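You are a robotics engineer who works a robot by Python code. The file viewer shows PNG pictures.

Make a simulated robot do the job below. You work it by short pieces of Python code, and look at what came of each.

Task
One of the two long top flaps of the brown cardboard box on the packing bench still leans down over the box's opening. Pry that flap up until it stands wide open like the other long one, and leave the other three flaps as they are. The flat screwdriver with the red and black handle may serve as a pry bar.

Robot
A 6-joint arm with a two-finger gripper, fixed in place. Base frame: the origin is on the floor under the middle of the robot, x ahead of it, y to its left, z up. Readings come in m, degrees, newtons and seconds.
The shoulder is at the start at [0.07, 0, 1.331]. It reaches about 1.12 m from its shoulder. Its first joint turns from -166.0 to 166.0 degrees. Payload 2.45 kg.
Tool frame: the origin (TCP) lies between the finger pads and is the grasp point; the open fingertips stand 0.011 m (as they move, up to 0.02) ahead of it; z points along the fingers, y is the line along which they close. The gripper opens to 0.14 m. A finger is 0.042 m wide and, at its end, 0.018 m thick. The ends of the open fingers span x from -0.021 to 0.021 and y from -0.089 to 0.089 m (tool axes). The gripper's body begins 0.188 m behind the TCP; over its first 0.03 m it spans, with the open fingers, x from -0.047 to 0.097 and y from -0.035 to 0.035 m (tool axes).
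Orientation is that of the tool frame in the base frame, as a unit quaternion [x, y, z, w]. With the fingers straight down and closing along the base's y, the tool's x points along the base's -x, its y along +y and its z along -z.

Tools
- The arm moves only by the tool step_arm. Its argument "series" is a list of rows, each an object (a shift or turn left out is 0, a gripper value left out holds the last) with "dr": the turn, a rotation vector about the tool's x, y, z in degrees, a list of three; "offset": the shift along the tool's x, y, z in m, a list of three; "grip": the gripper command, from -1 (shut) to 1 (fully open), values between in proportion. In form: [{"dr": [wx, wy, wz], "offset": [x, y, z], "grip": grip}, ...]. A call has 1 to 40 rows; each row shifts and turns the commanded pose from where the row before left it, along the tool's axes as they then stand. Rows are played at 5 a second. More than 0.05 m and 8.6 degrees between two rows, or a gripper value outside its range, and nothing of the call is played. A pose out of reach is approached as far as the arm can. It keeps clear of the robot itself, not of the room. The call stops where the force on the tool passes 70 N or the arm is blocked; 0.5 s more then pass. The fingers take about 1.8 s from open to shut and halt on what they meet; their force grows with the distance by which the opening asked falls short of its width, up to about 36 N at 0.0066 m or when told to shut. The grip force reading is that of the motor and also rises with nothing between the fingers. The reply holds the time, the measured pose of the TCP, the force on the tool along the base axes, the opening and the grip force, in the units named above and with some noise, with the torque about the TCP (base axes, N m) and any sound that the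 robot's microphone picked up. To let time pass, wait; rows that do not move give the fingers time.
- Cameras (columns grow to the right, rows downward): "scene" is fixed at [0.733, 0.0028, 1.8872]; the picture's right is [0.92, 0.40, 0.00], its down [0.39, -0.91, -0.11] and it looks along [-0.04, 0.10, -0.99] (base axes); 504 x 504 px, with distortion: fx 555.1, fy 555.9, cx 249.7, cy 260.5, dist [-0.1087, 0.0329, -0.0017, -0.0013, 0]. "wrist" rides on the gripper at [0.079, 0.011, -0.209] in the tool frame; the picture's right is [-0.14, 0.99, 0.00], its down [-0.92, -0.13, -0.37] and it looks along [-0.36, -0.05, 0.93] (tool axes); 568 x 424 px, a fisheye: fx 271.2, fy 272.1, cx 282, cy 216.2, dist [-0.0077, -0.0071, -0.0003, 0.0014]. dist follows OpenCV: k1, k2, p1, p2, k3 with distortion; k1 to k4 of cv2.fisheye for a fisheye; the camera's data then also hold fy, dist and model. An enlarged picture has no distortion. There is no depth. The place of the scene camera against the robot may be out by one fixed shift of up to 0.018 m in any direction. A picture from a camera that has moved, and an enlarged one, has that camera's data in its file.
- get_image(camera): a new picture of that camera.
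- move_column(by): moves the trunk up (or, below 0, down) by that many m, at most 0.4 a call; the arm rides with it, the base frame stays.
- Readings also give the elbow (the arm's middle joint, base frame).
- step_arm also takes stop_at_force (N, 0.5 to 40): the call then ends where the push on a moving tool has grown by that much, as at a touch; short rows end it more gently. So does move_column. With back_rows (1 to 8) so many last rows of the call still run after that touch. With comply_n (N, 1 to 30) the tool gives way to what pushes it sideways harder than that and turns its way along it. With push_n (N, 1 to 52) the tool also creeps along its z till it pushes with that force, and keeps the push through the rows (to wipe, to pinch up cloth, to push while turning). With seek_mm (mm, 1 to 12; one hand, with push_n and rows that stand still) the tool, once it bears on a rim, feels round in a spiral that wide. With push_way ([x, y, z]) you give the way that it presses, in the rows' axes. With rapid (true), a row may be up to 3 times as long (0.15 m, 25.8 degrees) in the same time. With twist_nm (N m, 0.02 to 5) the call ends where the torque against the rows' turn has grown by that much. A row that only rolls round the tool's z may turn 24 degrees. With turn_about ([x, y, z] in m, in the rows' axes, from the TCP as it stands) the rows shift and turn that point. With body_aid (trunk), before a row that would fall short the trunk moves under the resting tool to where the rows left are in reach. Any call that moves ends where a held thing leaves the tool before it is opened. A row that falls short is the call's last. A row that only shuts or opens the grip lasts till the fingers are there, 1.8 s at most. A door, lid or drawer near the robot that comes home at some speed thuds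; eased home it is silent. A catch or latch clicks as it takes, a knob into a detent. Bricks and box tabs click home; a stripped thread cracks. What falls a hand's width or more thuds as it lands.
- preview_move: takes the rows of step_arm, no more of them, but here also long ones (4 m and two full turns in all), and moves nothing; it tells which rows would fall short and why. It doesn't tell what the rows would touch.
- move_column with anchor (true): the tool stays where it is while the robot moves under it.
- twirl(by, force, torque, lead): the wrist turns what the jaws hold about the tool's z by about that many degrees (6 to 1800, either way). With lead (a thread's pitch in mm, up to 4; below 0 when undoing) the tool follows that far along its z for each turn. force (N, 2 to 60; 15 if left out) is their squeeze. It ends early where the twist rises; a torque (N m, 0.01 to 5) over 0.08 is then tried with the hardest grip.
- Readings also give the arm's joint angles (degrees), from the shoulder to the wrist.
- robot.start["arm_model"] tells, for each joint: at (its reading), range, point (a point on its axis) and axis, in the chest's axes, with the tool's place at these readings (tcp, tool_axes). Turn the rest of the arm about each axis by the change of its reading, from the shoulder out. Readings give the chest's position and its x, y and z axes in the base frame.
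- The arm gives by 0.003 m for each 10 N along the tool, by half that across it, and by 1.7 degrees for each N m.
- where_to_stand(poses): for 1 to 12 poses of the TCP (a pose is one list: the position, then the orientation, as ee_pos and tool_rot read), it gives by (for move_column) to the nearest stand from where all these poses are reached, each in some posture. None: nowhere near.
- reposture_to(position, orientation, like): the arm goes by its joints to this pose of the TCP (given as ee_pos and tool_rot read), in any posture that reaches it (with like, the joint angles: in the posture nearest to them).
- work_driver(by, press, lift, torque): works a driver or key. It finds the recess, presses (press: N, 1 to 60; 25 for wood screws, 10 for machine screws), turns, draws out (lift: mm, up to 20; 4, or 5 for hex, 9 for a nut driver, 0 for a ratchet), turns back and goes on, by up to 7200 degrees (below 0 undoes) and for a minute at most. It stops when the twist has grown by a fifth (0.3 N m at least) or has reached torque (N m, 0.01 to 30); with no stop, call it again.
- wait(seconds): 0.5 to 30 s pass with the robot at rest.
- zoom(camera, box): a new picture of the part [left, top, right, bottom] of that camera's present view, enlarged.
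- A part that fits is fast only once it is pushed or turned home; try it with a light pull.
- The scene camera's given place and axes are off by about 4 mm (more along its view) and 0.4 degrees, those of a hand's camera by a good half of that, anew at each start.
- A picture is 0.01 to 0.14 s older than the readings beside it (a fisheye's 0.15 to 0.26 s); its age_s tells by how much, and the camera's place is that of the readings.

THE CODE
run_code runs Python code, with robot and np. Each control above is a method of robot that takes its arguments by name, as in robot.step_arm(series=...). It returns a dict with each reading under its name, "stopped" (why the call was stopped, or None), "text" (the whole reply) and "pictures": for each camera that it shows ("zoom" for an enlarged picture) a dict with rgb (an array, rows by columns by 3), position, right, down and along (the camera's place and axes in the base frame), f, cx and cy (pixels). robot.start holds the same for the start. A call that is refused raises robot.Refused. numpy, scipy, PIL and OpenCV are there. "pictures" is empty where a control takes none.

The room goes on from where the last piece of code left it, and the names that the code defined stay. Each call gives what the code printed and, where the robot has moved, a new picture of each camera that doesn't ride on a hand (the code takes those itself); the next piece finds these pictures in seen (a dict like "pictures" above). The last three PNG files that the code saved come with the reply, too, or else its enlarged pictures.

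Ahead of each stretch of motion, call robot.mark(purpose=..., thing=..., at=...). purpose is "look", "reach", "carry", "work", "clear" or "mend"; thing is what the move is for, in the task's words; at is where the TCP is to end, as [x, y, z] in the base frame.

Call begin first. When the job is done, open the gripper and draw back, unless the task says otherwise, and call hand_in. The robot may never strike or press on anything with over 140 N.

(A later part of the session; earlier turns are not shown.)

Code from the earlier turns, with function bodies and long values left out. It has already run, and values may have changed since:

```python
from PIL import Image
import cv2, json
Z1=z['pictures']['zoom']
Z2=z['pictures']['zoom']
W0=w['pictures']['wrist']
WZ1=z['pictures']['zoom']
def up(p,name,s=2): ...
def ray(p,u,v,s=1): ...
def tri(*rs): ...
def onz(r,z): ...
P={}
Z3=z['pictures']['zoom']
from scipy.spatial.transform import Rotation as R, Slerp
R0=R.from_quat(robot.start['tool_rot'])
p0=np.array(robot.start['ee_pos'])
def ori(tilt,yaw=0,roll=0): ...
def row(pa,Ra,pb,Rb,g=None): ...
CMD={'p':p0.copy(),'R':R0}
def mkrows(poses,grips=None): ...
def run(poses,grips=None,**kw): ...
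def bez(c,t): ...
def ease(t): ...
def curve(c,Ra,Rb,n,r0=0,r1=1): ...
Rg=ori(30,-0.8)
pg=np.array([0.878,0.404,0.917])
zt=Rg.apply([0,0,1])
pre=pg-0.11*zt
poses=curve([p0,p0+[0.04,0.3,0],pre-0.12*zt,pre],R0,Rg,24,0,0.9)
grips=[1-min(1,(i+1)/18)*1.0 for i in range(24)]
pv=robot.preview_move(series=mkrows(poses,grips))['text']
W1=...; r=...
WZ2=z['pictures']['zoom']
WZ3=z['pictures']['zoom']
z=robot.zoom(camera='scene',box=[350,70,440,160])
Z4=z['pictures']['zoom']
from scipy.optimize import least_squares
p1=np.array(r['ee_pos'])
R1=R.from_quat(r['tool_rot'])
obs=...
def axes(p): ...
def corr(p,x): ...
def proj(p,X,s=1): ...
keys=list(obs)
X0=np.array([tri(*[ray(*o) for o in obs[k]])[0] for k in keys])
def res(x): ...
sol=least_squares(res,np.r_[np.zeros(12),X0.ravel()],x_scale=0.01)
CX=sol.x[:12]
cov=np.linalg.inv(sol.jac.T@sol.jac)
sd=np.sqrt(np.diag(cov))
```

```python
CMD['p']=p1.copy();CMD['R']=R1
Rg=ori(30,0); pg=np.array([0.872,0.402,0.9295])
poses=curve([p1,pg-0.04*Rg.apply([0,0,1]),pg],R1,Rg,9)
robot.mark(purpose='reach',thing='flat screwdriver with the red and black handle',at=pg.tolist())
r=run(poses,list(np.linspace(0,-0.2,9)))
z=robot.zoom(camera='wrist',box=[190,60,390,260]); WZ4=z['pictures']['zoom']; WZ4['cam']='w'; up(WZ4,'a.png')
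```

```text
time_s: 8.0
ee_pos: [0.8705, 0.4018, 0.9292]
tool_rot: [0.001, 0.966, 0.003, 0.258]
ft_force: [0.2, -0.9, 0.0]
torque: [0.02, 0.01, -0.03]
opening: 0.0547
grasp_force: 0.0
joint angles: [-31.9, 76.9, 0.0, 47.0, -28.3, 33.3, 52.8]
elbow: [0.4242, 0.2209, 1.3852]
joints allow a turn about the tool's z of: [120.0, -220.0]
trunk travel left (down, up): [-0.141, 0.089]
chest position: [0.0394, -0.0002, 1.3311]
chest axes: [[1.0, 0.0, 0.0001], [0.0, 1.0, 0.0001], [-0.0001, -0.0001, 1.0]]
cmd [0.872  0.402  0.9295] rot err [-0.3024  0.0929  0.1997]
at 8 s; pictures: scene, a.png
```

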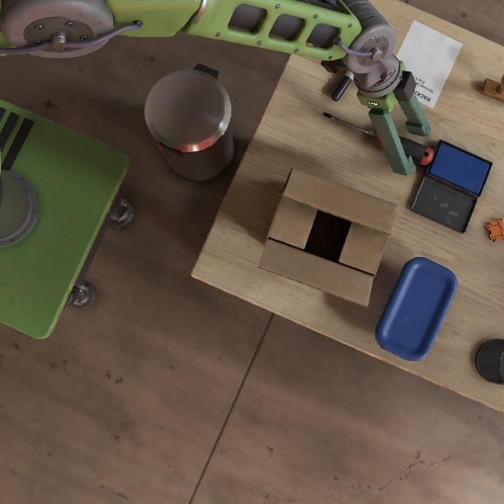

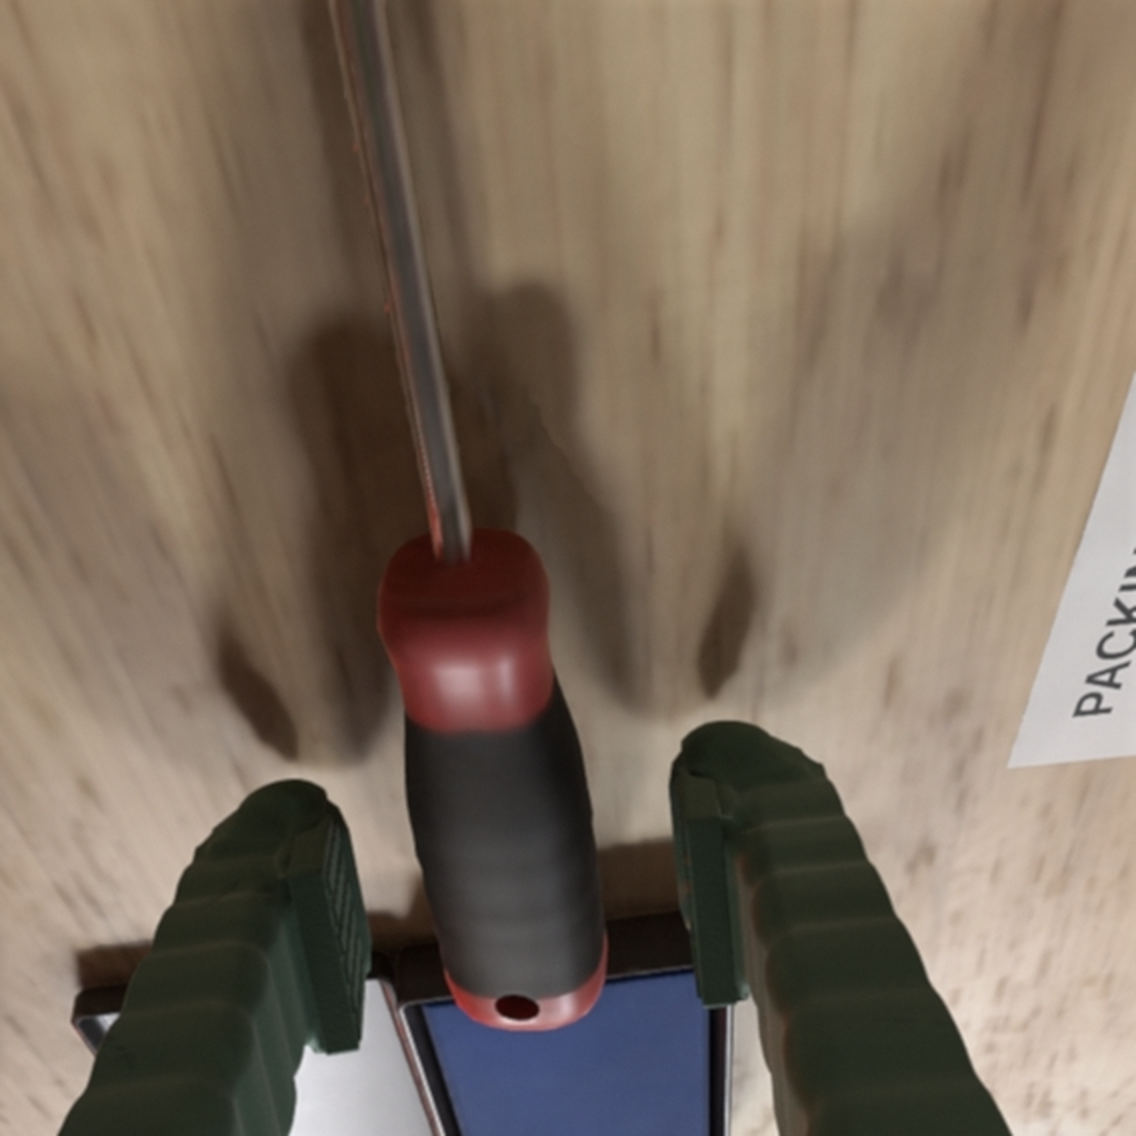

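```python
z=robot.zoom(camera='scene',box=[365,105,449,189]); Z5=z['pictures']['zoom'];Z5['cam']='s'; up(Z5,'b.png')
z=robot.zoom(camera='wrist',box=[230,170,330,260]); WZ5=z['pictures']['zoom']; WZ5['cam']='w'
pe=np.array(r['ee_pos']);Re=R.from_quat(r['tool_rot'])
def draw(p,pts,name,s=2,lines=()):
    im=np.array(Image.fromarray(p['rgb']).resize((p['rgb'].shape[1]*s,p['rgb'].shape[0]*s),Image.LANCZOS));q=corr(p,CX)
    for X in pts:
        u=proj(q,X,s);cv2.circle(im,(int(round(u[0])),int(round(u[1]))),4,(255,255,0),1)
    for a,b in lines:
        cv2.line(im,tuple(np.round(proj(q,a,s)).astype(int).tolist()),tuple(np.round(proj(q,b,s)).astype(int).tolist()),(0,255,255),1)
    Image.fromarray(im).save(name)
L=[]
for y in (-0.0274,0.0274):
    c=[pe+Re.apply([x,y,zz]) for x,zz in [(0.021,0.019),(-0.021,0.019),(-0.021,-0.019),(0.021,-0.019)]]
    L+=[(c[i],c[(i+1)%4]) for i in range(4)]
draw(WZ5,[P['hole'],P['neck'],pe],'a.png',lines=L);draw(Z5,[P['hole'],P['neck'],pe],'b.png',lines=L)
print(proj(corr(WZ4,CX),P['hole'],2),proj(corr(WZ4,CX),P['neck'],2),proj(corr(WZ4,CX),P['card1'],2))
```

```text
[ 519.8313 1009.2952] [456.3301 561.9909] [1008.2689  770.8883]
at 8 s; pictures: a.png, b.png
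```

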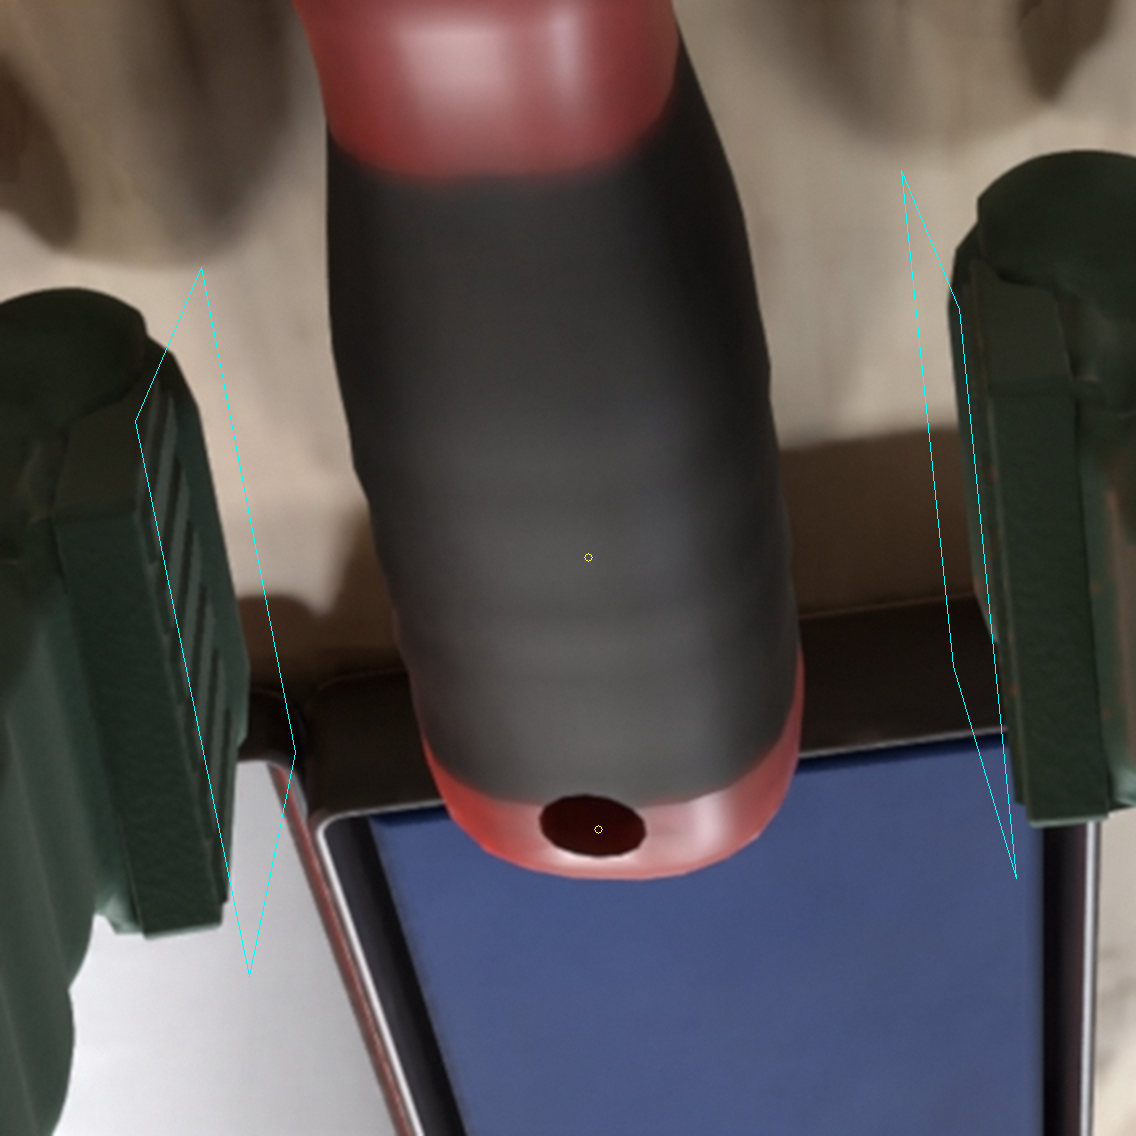

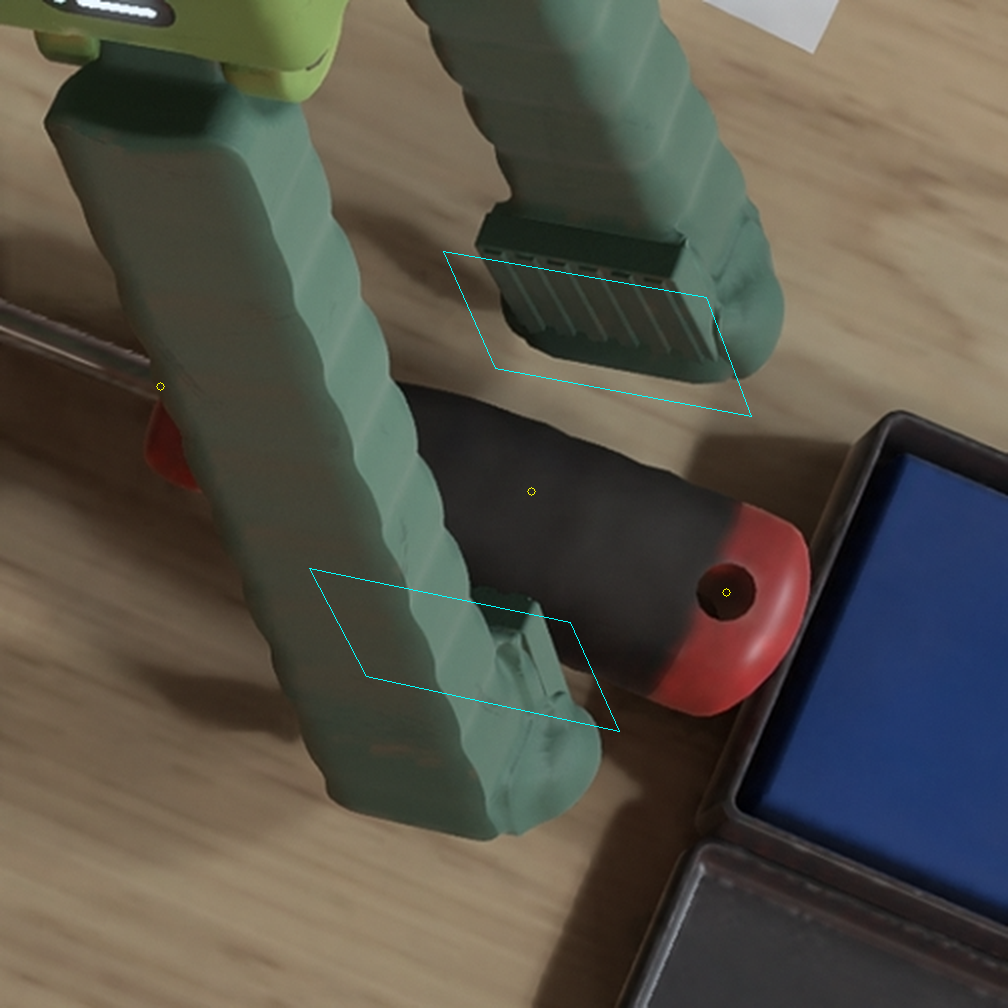

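```python
pg=np.array([0.8745,0.402,0.9253])
poses=[((CMD['p']+pg)/2,Rg),(pg,Rg),(pg,Rg)]
robot.mark(purpose='reach',thing='flat screwdriver with the red and black handle',at=pg.tolist())
r=run(poses,[-0.3,-0.4,-1])
pG=np.array(r['ee_pos']);RG=R.from_quat(r['tool_rot'])
z=robot.zoom(camera='wrist',box=[170,0,400,250]); WZ6=z['pictures']['zoom']; WZ6['cam']='w'; up(WZ6,'a.png')
z=robot.zoom(camera='scene',box=[310,70,450,210]); Z6=z['pictures']['zoom'];Z6['cam']='s'; up(Z6,'b.png')
```

```text
time_s: 9.3
ee_pos: [0.8748, 0.4011, 0.9243]
tool_rot: [0.0, 0.966, 0.001, 0.26]
ft_force: [1.3, -0.2, 0.7]
torque: [0.0, 0.0, -0.01]
opening: 0.0337
grasp_force: 33.8
joint angles: [-31.9, 78.0, 0.0, 45.3, -28.3, 33.9, 52.5]
elbow: [0.4212, 0.2201, 1.3774]
joints allow a turn about the tool's z of: [120.0, -220.0]
trunk travel left (down, up): [-0.141, 0.089]
chest position: [0.0393, -0.0001, 1.3311]
chest axes: [[1.0, 0.0, 0.0001], [0.0, 1.0, 0.0], [-0.0001, 0.0, 1.0]]
cmd [0.8745 0.402  0.9253] rot err [-0.1106 -0.1285  0.0296]
at 9 s; pictures: scene, a.png, b.png
```

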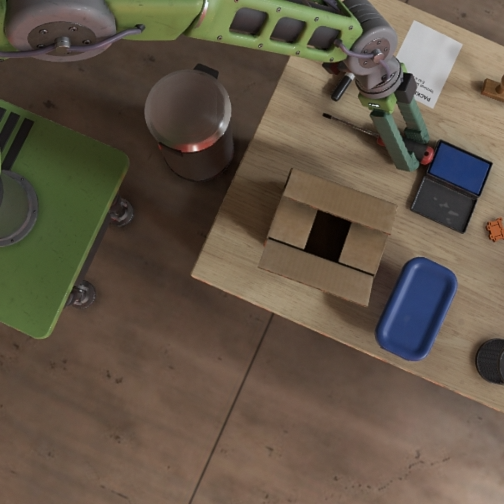

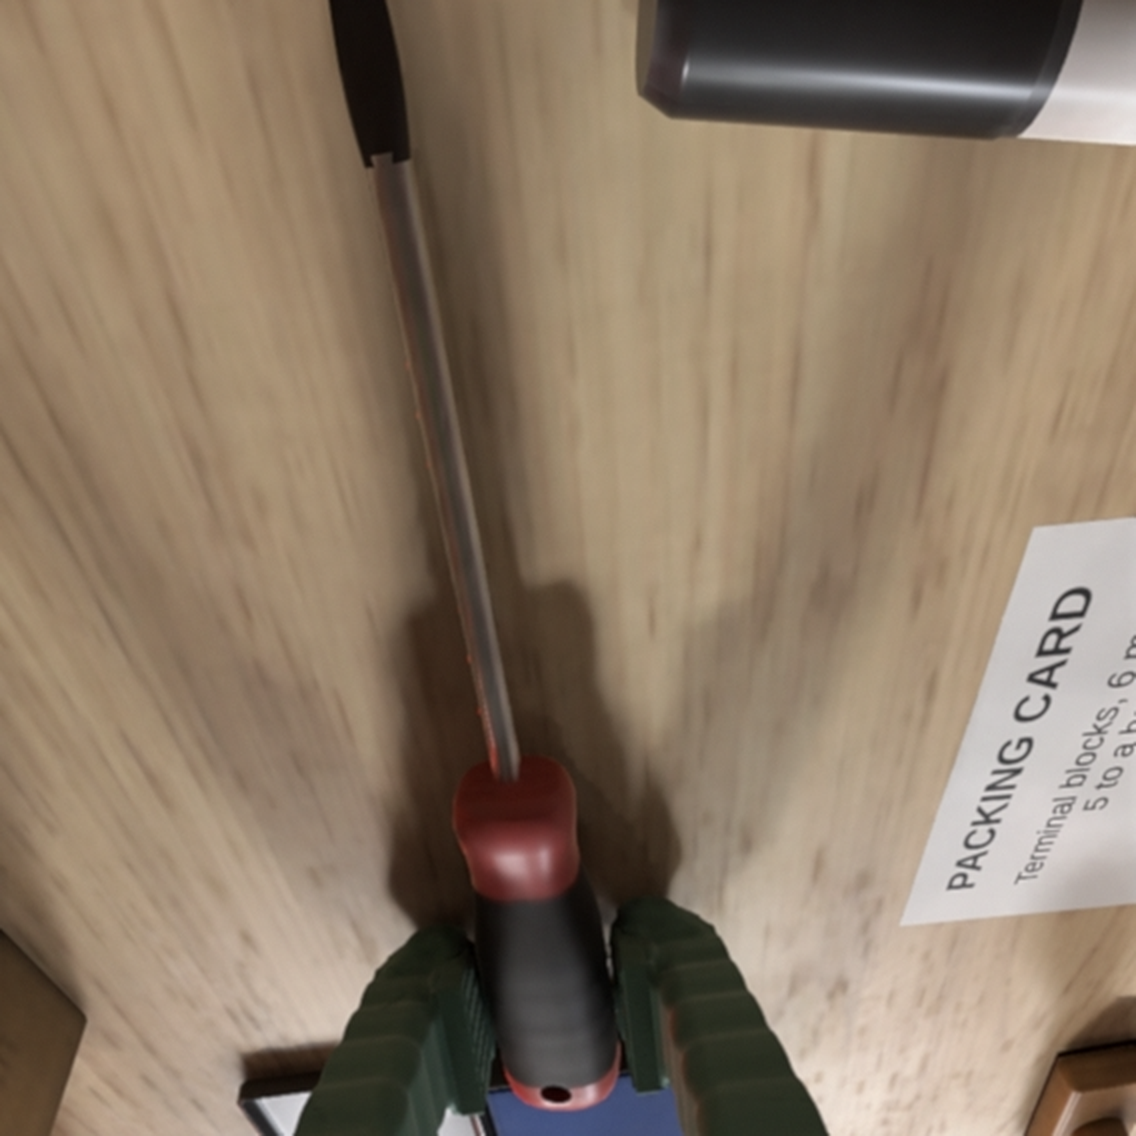

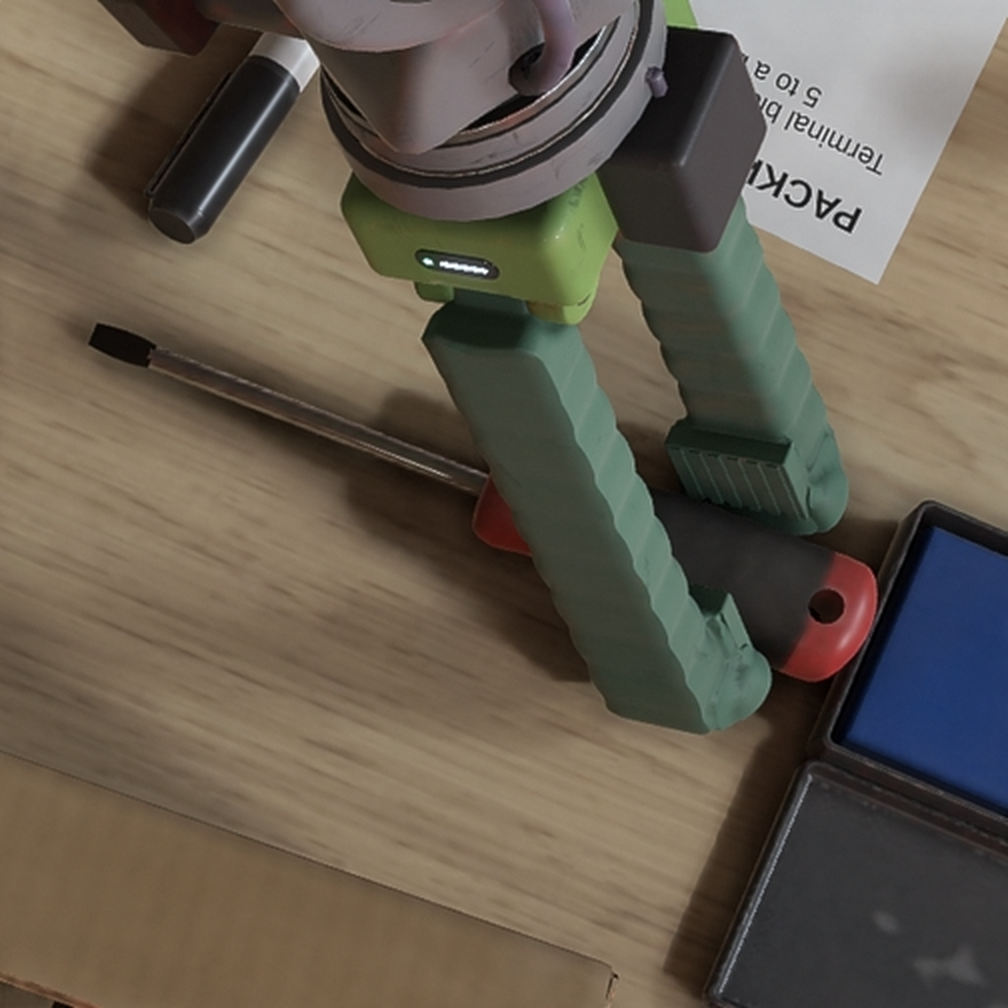

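```python
tipW=onz(ray(corr(Z6,CX),92,334,2),P['tip'][2]); print(tipW, tri(ray(corr(Z6,CX),153,355,2),ray(corr(WZ6,CX),388,162,2)))
neckW=onz(ray(corr(WZ6,CX),507,772,2),P['neck'][2]);print(neckW)
tipT=RG.inv().apply(tipW-pG); neckT=RG.inv().apply(neckW-pG); dT=(tipT-neckT)/np.linalg.norm(tipT-neckT);print(tipT,neckT,dT)
yaw=np.radians(3.9); eu=np.array([np.cos(yaw),np.sin(yaw),0]);ev=np.array([-np.sin(yaw),np.cos(yaw),0]);ez=np.array([0,0,1.])
H=np.array([0.787,0.264,0.9935])
def toB(X): X=np.array(X)-H; return np.array([X@eu,X@ev,X@ez])
def frame(d,y):
    y=y-d*(y@d);y/=np.linalg.norm(y);return np.array([d,y,np.cross(d,y)]).T
def bladepose(v,w,th,u=-0.003,lead=2.5,roll=12):
    n=np.sin(np.radians(th))*ev+np.cos(np.radians(th))*ez
    d=-eu+np.tan(np.radians(lead))*n;d/=np.linalg.norm(d)
    y=np.cos(np.radians(roll))*ev+np.sin(np.radians(roll))*ez
    Rr=R.from_matrix(frame(d,y)@frame(dT,np.array([0,1.,0])).T)
    return H+u*eu+v*ev+w*ez-Rr.apply(tipT),Rr
def arcpose(rad,phi,**k): return bladepose(-rad*np.cos(np.radians(phi)),rad*np.sin(np.radians(phi)),phi,**k)
pE,RE=bladepose(-0.078,0.018,20);print(pE,RE.as_matrix())
carry=curve([pg,pg+[-0.012,0,0.17],pE+[0,-0.012,0.13],pE],Rg,RE,20,0.1,0.85)
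def segd(q,a,b):
    a=np.array(a);b=np.array(b);t=np.clip((q-a)@(b-a)/((b-a)@(b-a)),0,1);return np.linalg.norm(q-a-t*(b-a))
for p_,R_ in carry:
    a=toB(p_+R_.apply(tipT));b=toB(p_+R_.apply(neckT))
    print(a,b,round(min(segd(x[1:],[0,0],[-0.056,0.028]) for x in (a,b)),3))
test=carry+[arcpose(0.05,f) for f in range(15,226,15)]
print(robot.preview_move(series=mkrows(test))['text'])
```

```text
[0.7038 0.4009 0.9043] (array([0.7204, 0.4009, 0.907 ]), array([0.0003, 0.0003]))
[0.8118 0.4016 0.9119]
[ 0.158  -0.0002 -0.0686] [ 0.0608  0.0005 -0.0209] [ 0.8979 -0.0059 -0.4402]
[0.9614 0.1926 1.012 ] [[-0.9186 -0.0376  0.3935]
 [ 0.0477  0.9777  0.2047]
 [-0.3924  0.2068 -0.8963]]
[-0.0742  0.1432 -0.0851] [ 0.0336  0.1365 -0.0778] 0.157
[-0.0746  0.143  -0.0775] [ 0.0332  0.1363 -0.0702] 0.153
[-0.0751  0.142  -0.0655] [ 0.0327  0.1352 -0.0582] 0.147
[-0.0752  0.1393 -0.0497] [ 0.0326  0.1326 -0.0424] 0.139
[-0.0746  0.1339 -0.0298] [ 0.0332  0.1274 -0.0234] 0.13
[-0.073   0.1249 -0.0081] [ 0.035   0.1188 -0.0026] 0.119
[-0.0698  0.112   0.0141] [0.0382 0.1063 0.0185] 0.108
[-0.0651  0.095   0.0352] [0.043  0.0898 0.0385] 0.098
[-0.0589  0.0745  0.054 ] [0.0492 0.0697 0.0561] 0.09
[-0.0514  0.0512  0.0695] [0.0567 0.0469 0.0704] 0.085
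[-0.0431  0.0261  0.0808] [0.0651 0.0224 0.0806] 0.082
[-0.0342  0.0005  0.0873] [ 0.074  -0.0028  0.0859] 0.076
[-0.0253 -0.0244  0.0881] [ 0.0829 -0.0271  0.0857] 0.064
[-0.0171 -0.0467  0.0827] [ 0.0911 -0.0488  0.0792] 0.052
[-0.0105 -0.0637  0.0713] [ 0.0977 -0.0654  0.0669] 0.04
[-0.0062 -0.0735  0.0555] [ 0.1019 -0.0751  0.0511] 0.03
[-0.0041 -0.0776  0.0403] [ 0.1041 -0.0792  0.0358] 0.024
[-0.0033 -0.0785  0.0283] [ 0.1049 -0.0801  0.0239] 0.022
[-0.003  -0.0782  0.0207] [ 0.1051 -0.0798  0.0162] 0.023
[-0.003 -0.078  0.018] [ 0.1052 -0.0796  0.0136] 0.024
every row is in reach
at 9 s; pictures: scene
```

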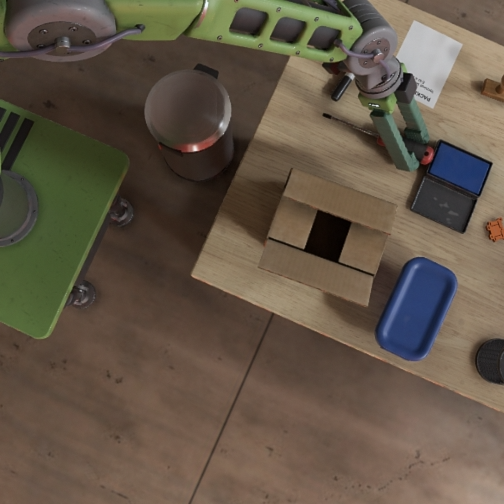

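```python
carry=curve([pg,pg+[-0.012,0,0.155],pE+[0,-0.012,0.115],pE],Rg,RE,18,0.1,0.85)
robot.mark(purpose='carry',thing='flat screwdriver, to the edge of the leaning long flap',at=pE.tolist())
r=run(carry)
def look(wb=[120,0,440,260],sb=[245,140,425,320]):
    global WZ,SZ,WF
    WF=robot.get_image(camera='wrist')['pictures']['wrist'];WF['cam']='w'
    WZ=robot.zoom(camera='wrist',box=wb)['pictures']['zoom'];WZ['cam']='w'
    SZ=robot.zoom(camera='scene',box=sb)['pictures']['zoom'];SZ['cam']='s'
    pe=np.array(r['ee_pos']);Re=R.from_quat(r['tool_rot'])
    pts=[pe+Re.apply(tipT),pe+Re.apply(neckT)]+[P[k] for k in keys[:14]]
    print('tip',toB(pts[0]),'neck',toB(pts[1]))
    draw(WZ,pts,'a.png');draw(SZ,pts,'b.png')
look()
```

```text
time_s: 13.4
ee_pos: [0.9596, 0.1916, 1.0105]
tool_rot: [0.002, 0.973, 0.106, 0.204]
ft_force: [-0.1, 0.5, -0.4]
torque: [0.01, -0.07, 0.01]
opening: 0.0337
grasp_force: 35.8
joint angles: [-9.4, 71.8, 0.0, 43.4, 12.4, 40.0, 2.0]
elbow: [0.4718, 0.0691, 1.4235]
joints allow a turn about the tool's z of: [170.0, -170.0]
trunk travel left (down, up): [-0.141, 0.089]
chest position: [0.0393, -0.0001, 1.3311]
chest axes: [[1.0, 0.0, 0.0001], [0.0, 1.0, 0.0], [-0.0001, 0.0, 1.0]]
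cmd [0.9614 0.1926 1.012 ] rot err [-0.0634 -0.2594 -0.0851]
tip [-0.0049 -0.0791  0.0156] neck [ 0.1033 -0.0806  0.0117]
at 13 s; pictures: scene, a.png, b.png
```

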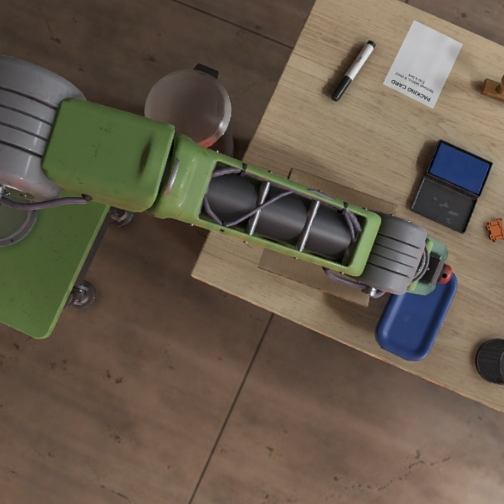

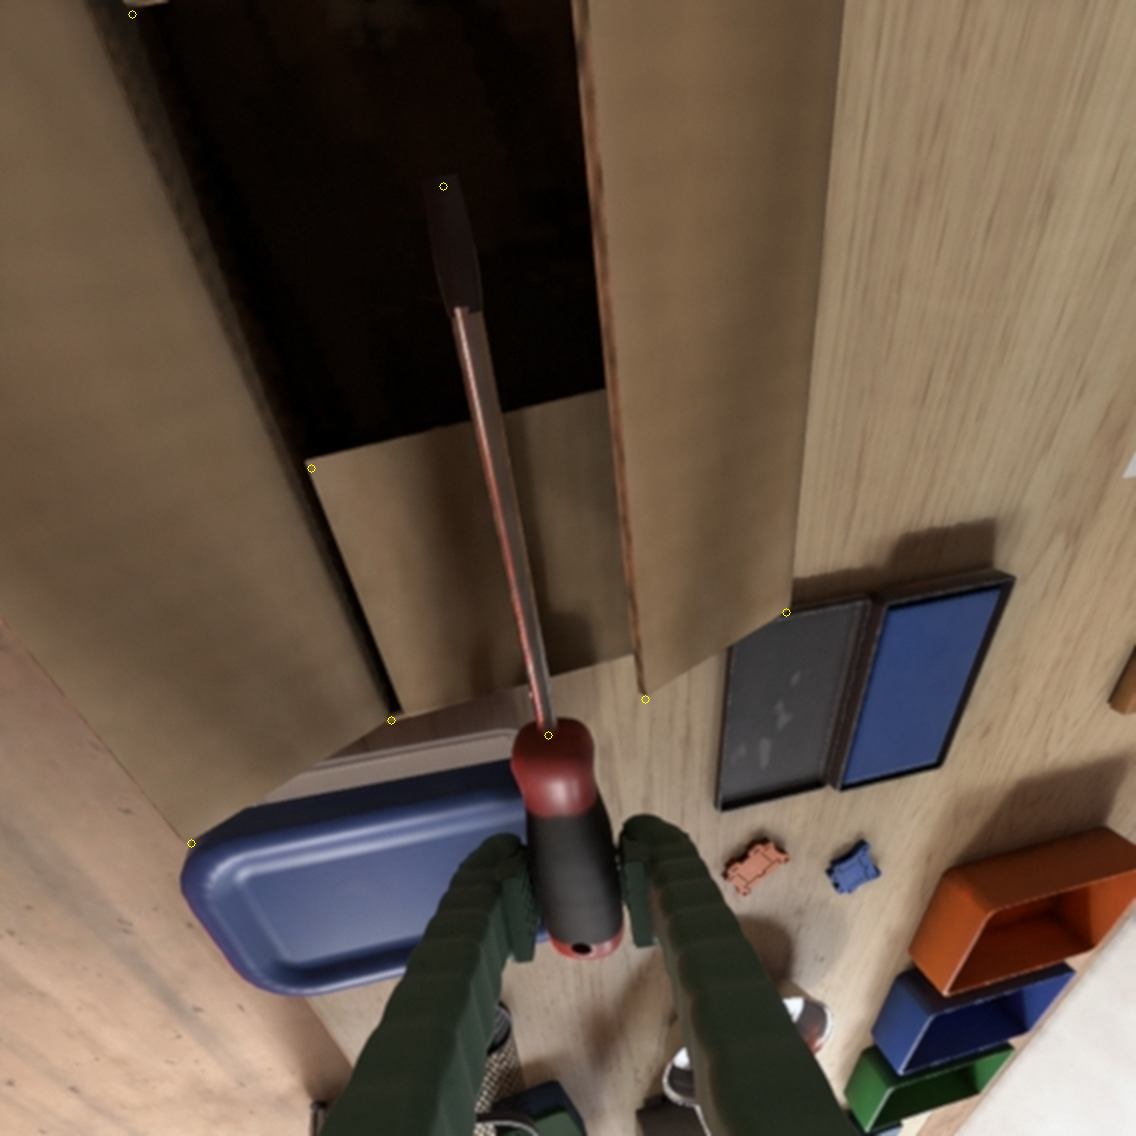

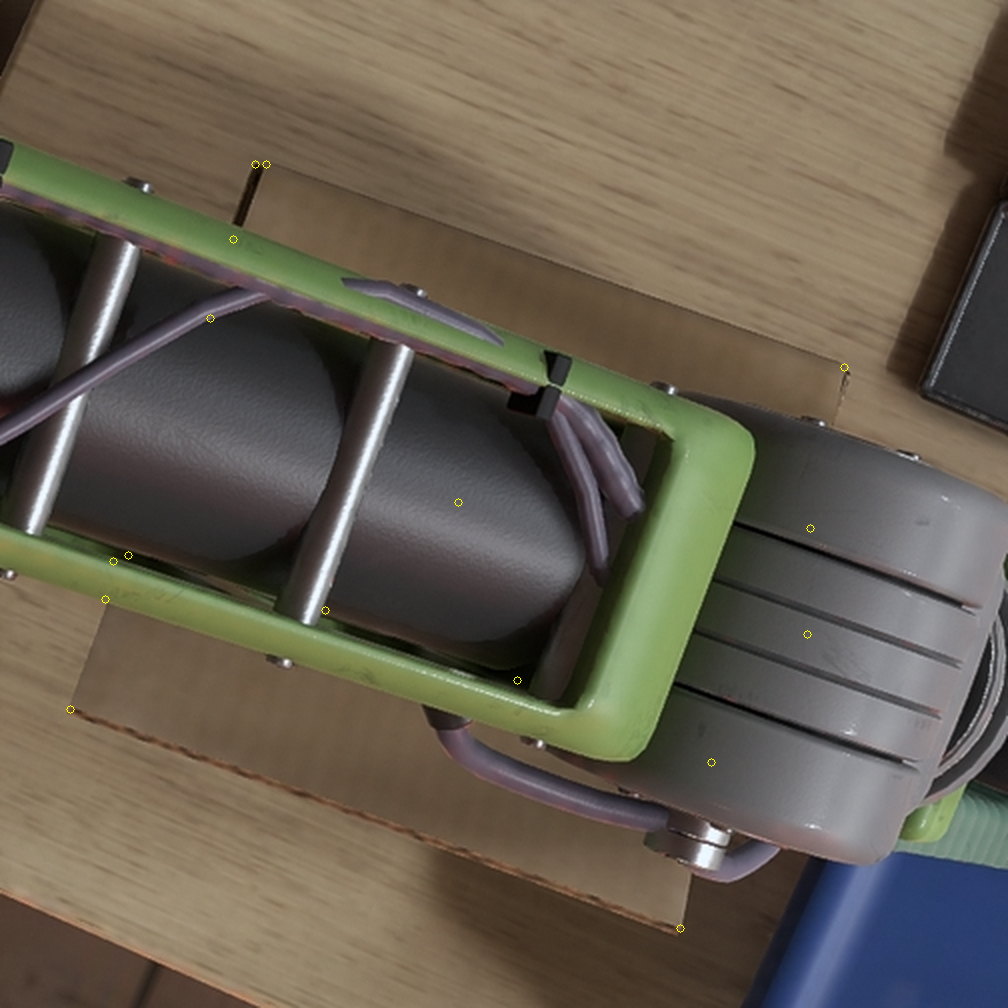

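```python
poses=[bladepose(-0.074,0.016,20),bladepose(-0.066,0.0145,20),bladepose(-0.057,0.014,20),bladepose(-0.049,0.015,20)]
poses+=[arcpose(np.interp(f,[24,64],[0.048,0.053]),f) for f in range(24,73,6)]
robot.mark(purpose='work',thing='leaning long top flap of the cardboard box',at=poses[-1][0].tolist())
r=run(poses)
look()
up(WF,'c.png')
```

```text
time_s: 16.6
ee_pos: [0.955, 0.2508, 1.0459]
tool_rot: [0.015, 0.971, 0.105, 0.215]
ft_force: [0.2, 0.0, -0.5]
torque: [0.03, -0.05, 0.01]
opening: 0.0337
grasp_force: 36.1
joint angles: [-14.0, 69.3, 0.0, 43.2, 8.0, 40.6, 10.9]
elbow: [0.462, 0.0971, 1.4386]
joints allow a turn about the tool's z of: [160.0, -180.0]
trunk travel left (down, up): [-0.141, 0.089]
chest position: [0.0394, -0.0002, 1.3311]
chest axes: [[1.0, 0.0, 0.0001], [0.0, 1.0, 0.0], [-0.0001, 0.0, 1.0]]
cmd [0.9572 0.2495 1.0492] rot err [-0.121   0.1688  0.1359]
tip [-0.0052 -0.0149  0.0477] neck [ 0.103  -0.0194  0.0459]
at 17 s; pictures: scene, a.png, b.png, c.png
```

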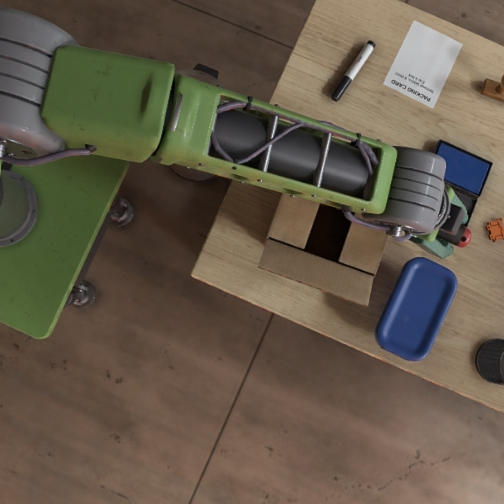

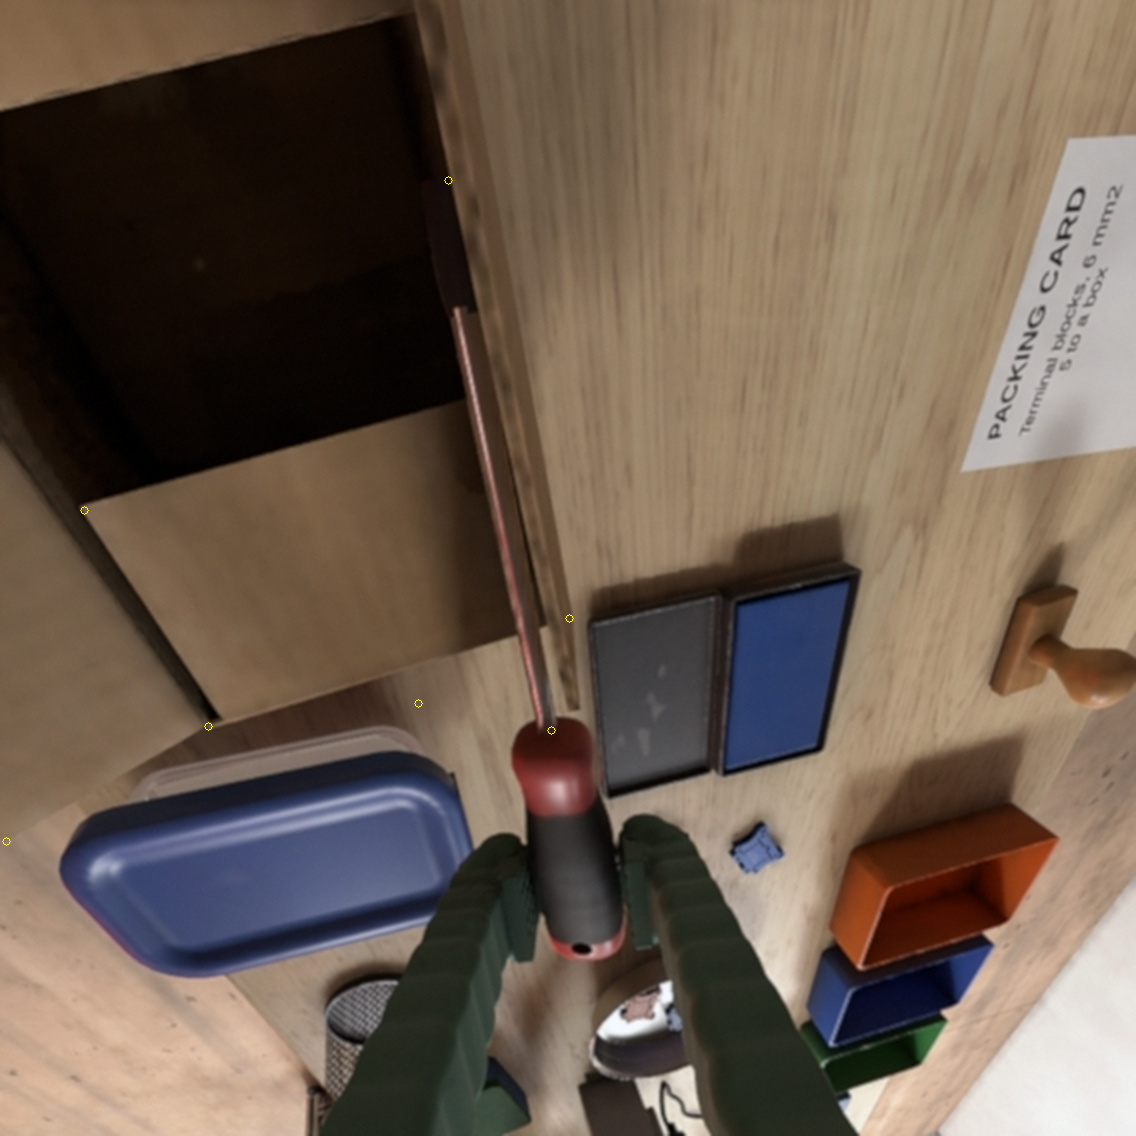

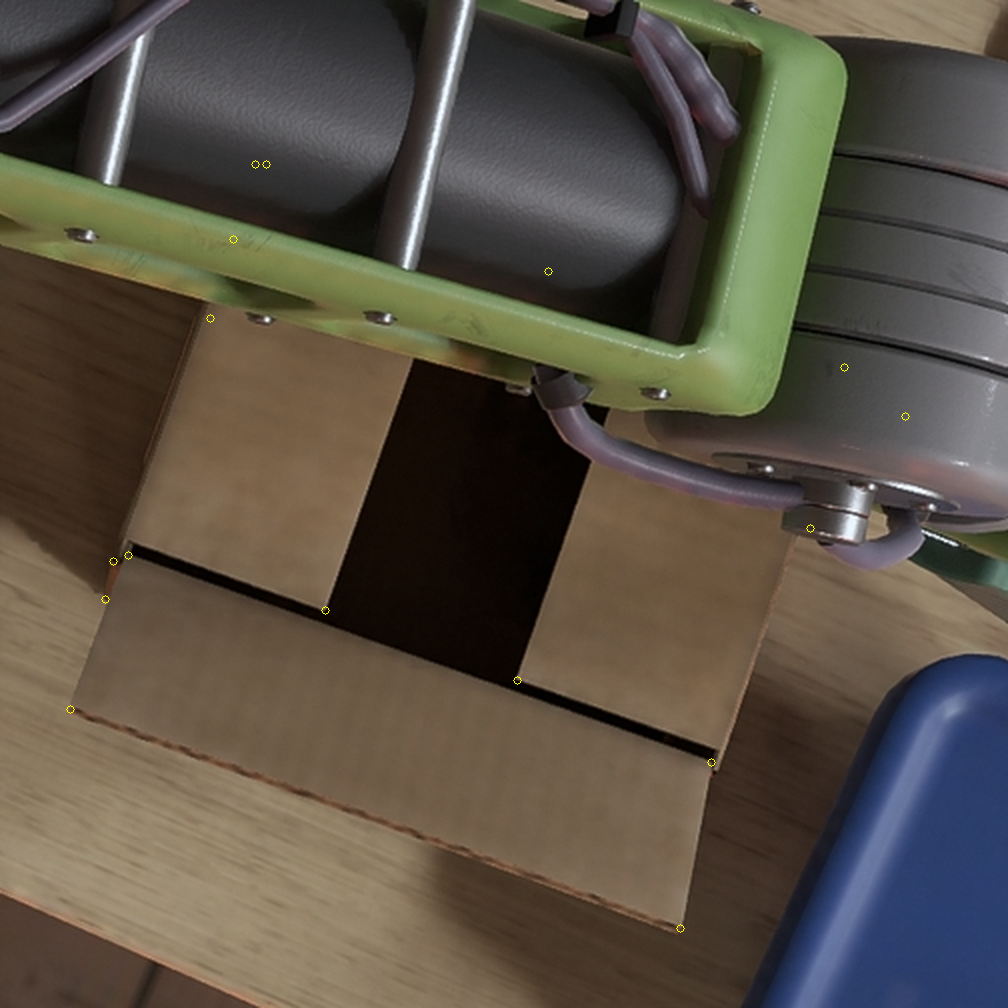

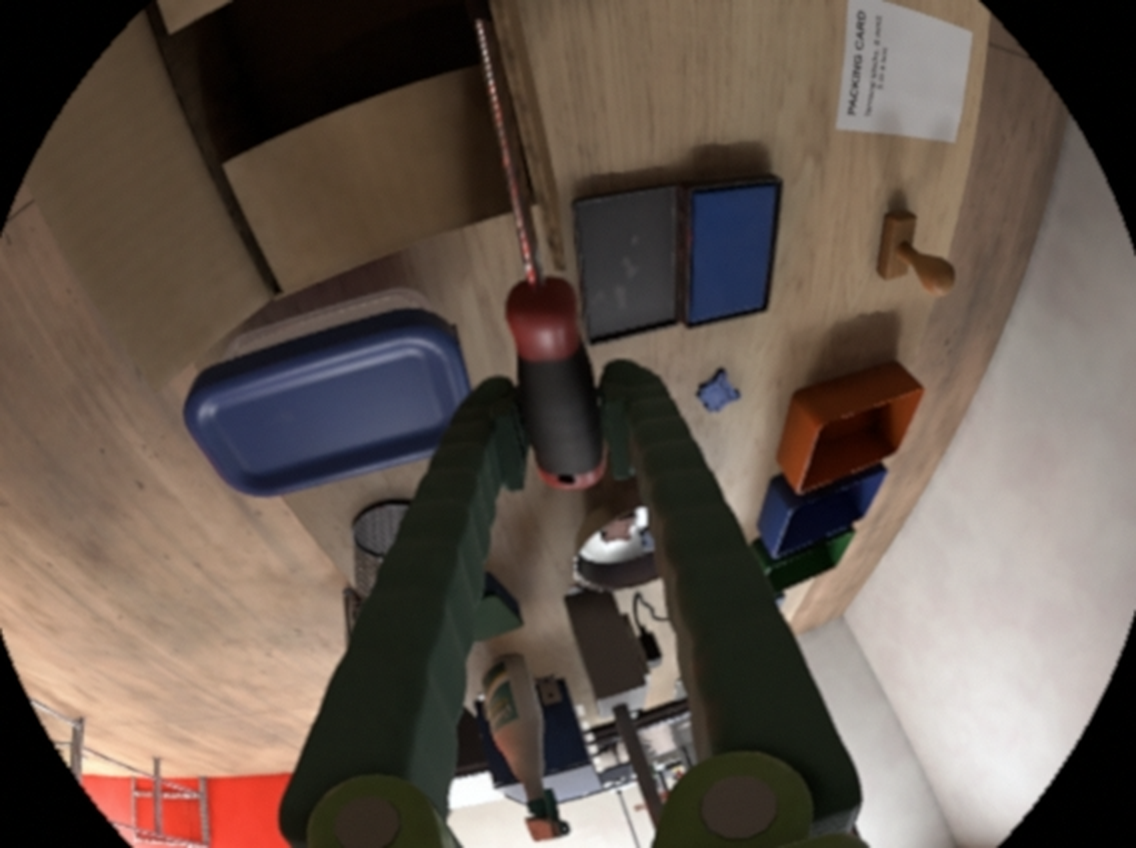

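```python
poses=[arcpose(np.interp(f,[72,132],[0.053,0.051]),f) for f in range(78,133,6)]
robot.mark(purpose='work',thing='leaning long top flap of the cardboard box',at=poses[-1][0].tolist())
r=run(poses)
look()
```

```text
time_s: 19.1
ee_pos: [0.9518, 0.3012, 1.0424]
tool_rot: [0.01, 0.966, 0.106, 0.237]
ft_force: [-0.2, 0.0, -0.4]
torque: [0.0, -0.05, -0.02]
opening: 0.0337
grasp_force: 36.3
joint angles: [-17.9, 69.9, 0.0, 43.7, 4.7, 36.5, 16.1]
elbow: [0.4561, 0.1225, 1.4364]
joints allow a turn about the tool's z of: [150.0, -180.0]
trunk travel left (down, up): [-0.141, 0.089]
chest position: [0.0395, -0.0002, 1.331]
chest axes: [[1.0, 0.0, 0.0], [0.0, 1.0, 0.0001], [0.0, -0.0001, 1.0]]
cmd [0.9534 0.3015 1.044 ] rot err [ 0.0841 -0.0584  0.2221]
tip [-0.0046  0.0347  0.0363] neck [0.1036 0.0307 0.0394]
at 19 s; pictures: scene, a.png, b.png
```

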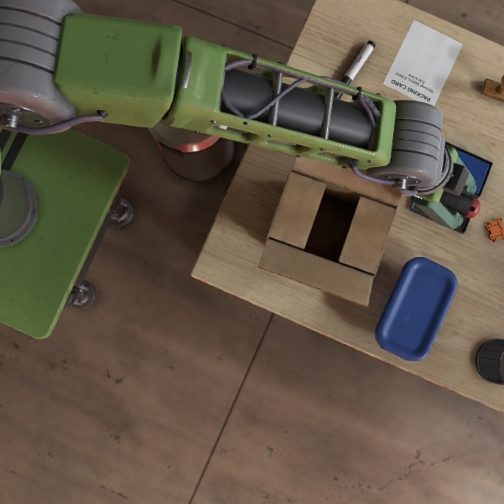

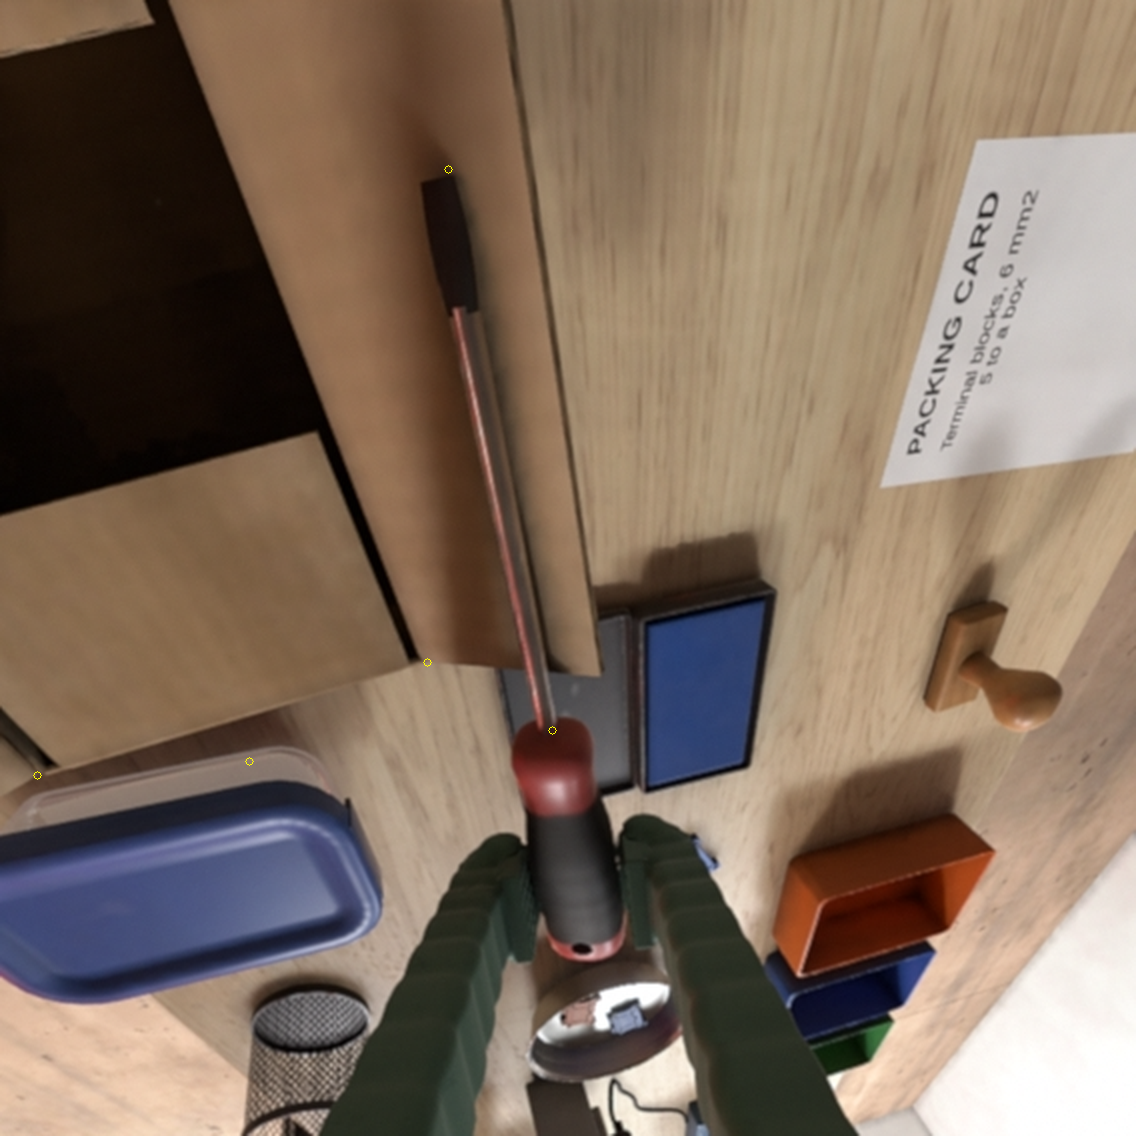

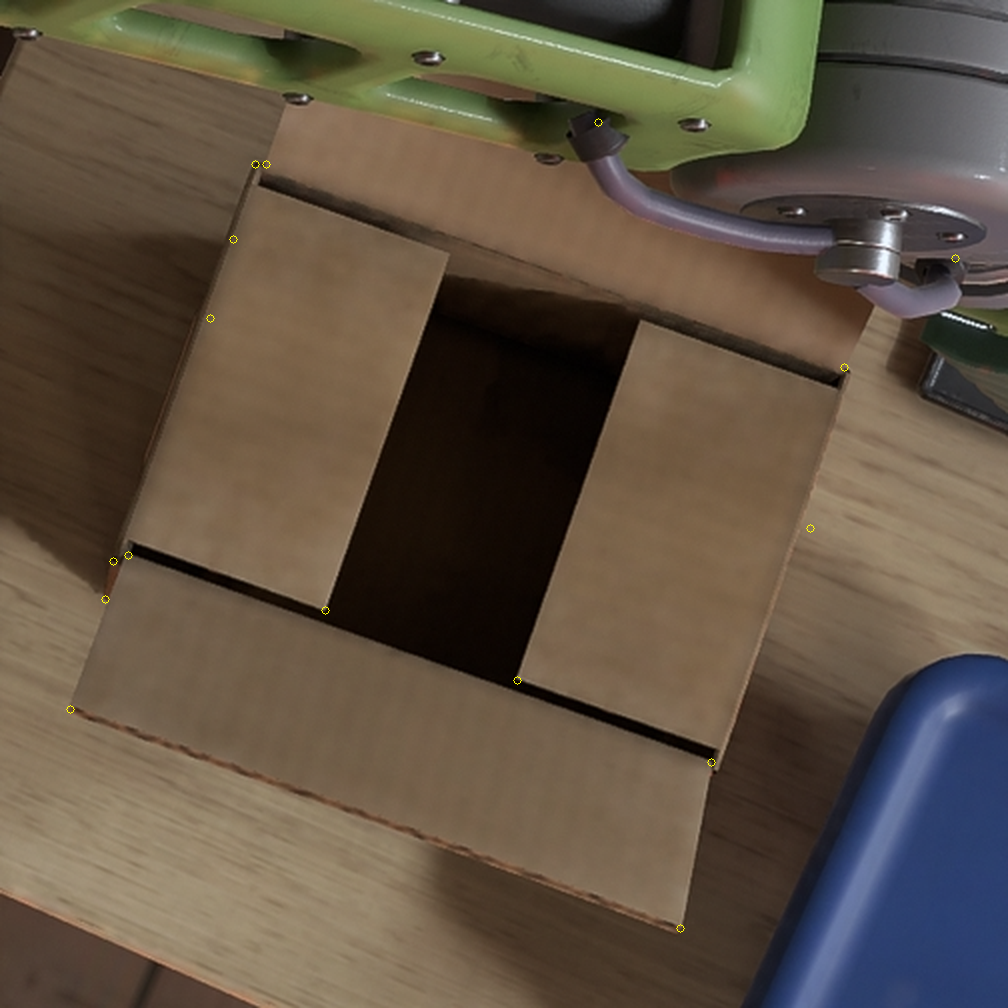

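```python
def flapang(p,u,v,U=0.0907,s=2):
    o,d=ray(corr(p,CX),u,v,s)
    best=min(((np.linalg.norm(np.cross(H+U*eu+0.0628*(-np.cos(a)*ev+np.sin(a)*ez)-o,d)),np.degrees(a)) for a in np.radians(np.arange(60,200,0.25))))
    return best
print(flapang(WZ,601,675))
poses=[arcpose(0.051,f) for f in (137,142,147,151)]
robot.mark(purpose='work',thing='leaning long top flap of the cardboard box',at=poses[-1][0].tolist())
r=run(poses)
look()
```

```text
(np.float64(0.00052897447221486), np.float64(139.75))
time_s: 20.3
ee_pos: [0.9516, 0.3126, 1.0309]
tool_rot: [0.005, 0.965, 0.109, 0.239]
ft_force: [0.0, 0.0, 0.5]
torque: [0.01, 0.1, 0.02]
opening: 0.0337
grasp_force: 36.0
joint angles: [-18.6, 71.3, 0.0, 42.7, 4.7, 35.7, 16.2]
elbow: [0.4532, 0.1314, 1.4244]
joints allow a turn about the tool's z of: [150.0, -180.0]
trunk travel left (down, up): [-0.141, 0.089]
chest position: [0.0396, 0.0, 1.3311]
chest axes: [[1.0, 0.0, -0.0001], [0.0, 1.0, -0.0001], [0.0001, 0.0001, 1.0]]
cmd [0.9525 0.3139 1.0324] rot err [-0.0636  0.123   0.3863]
tip [-0.004   0.0443  0.0238] neck [0.1042 0.0415 0.0276]
at 20 s; pictures: scene, a.png, b.png
```

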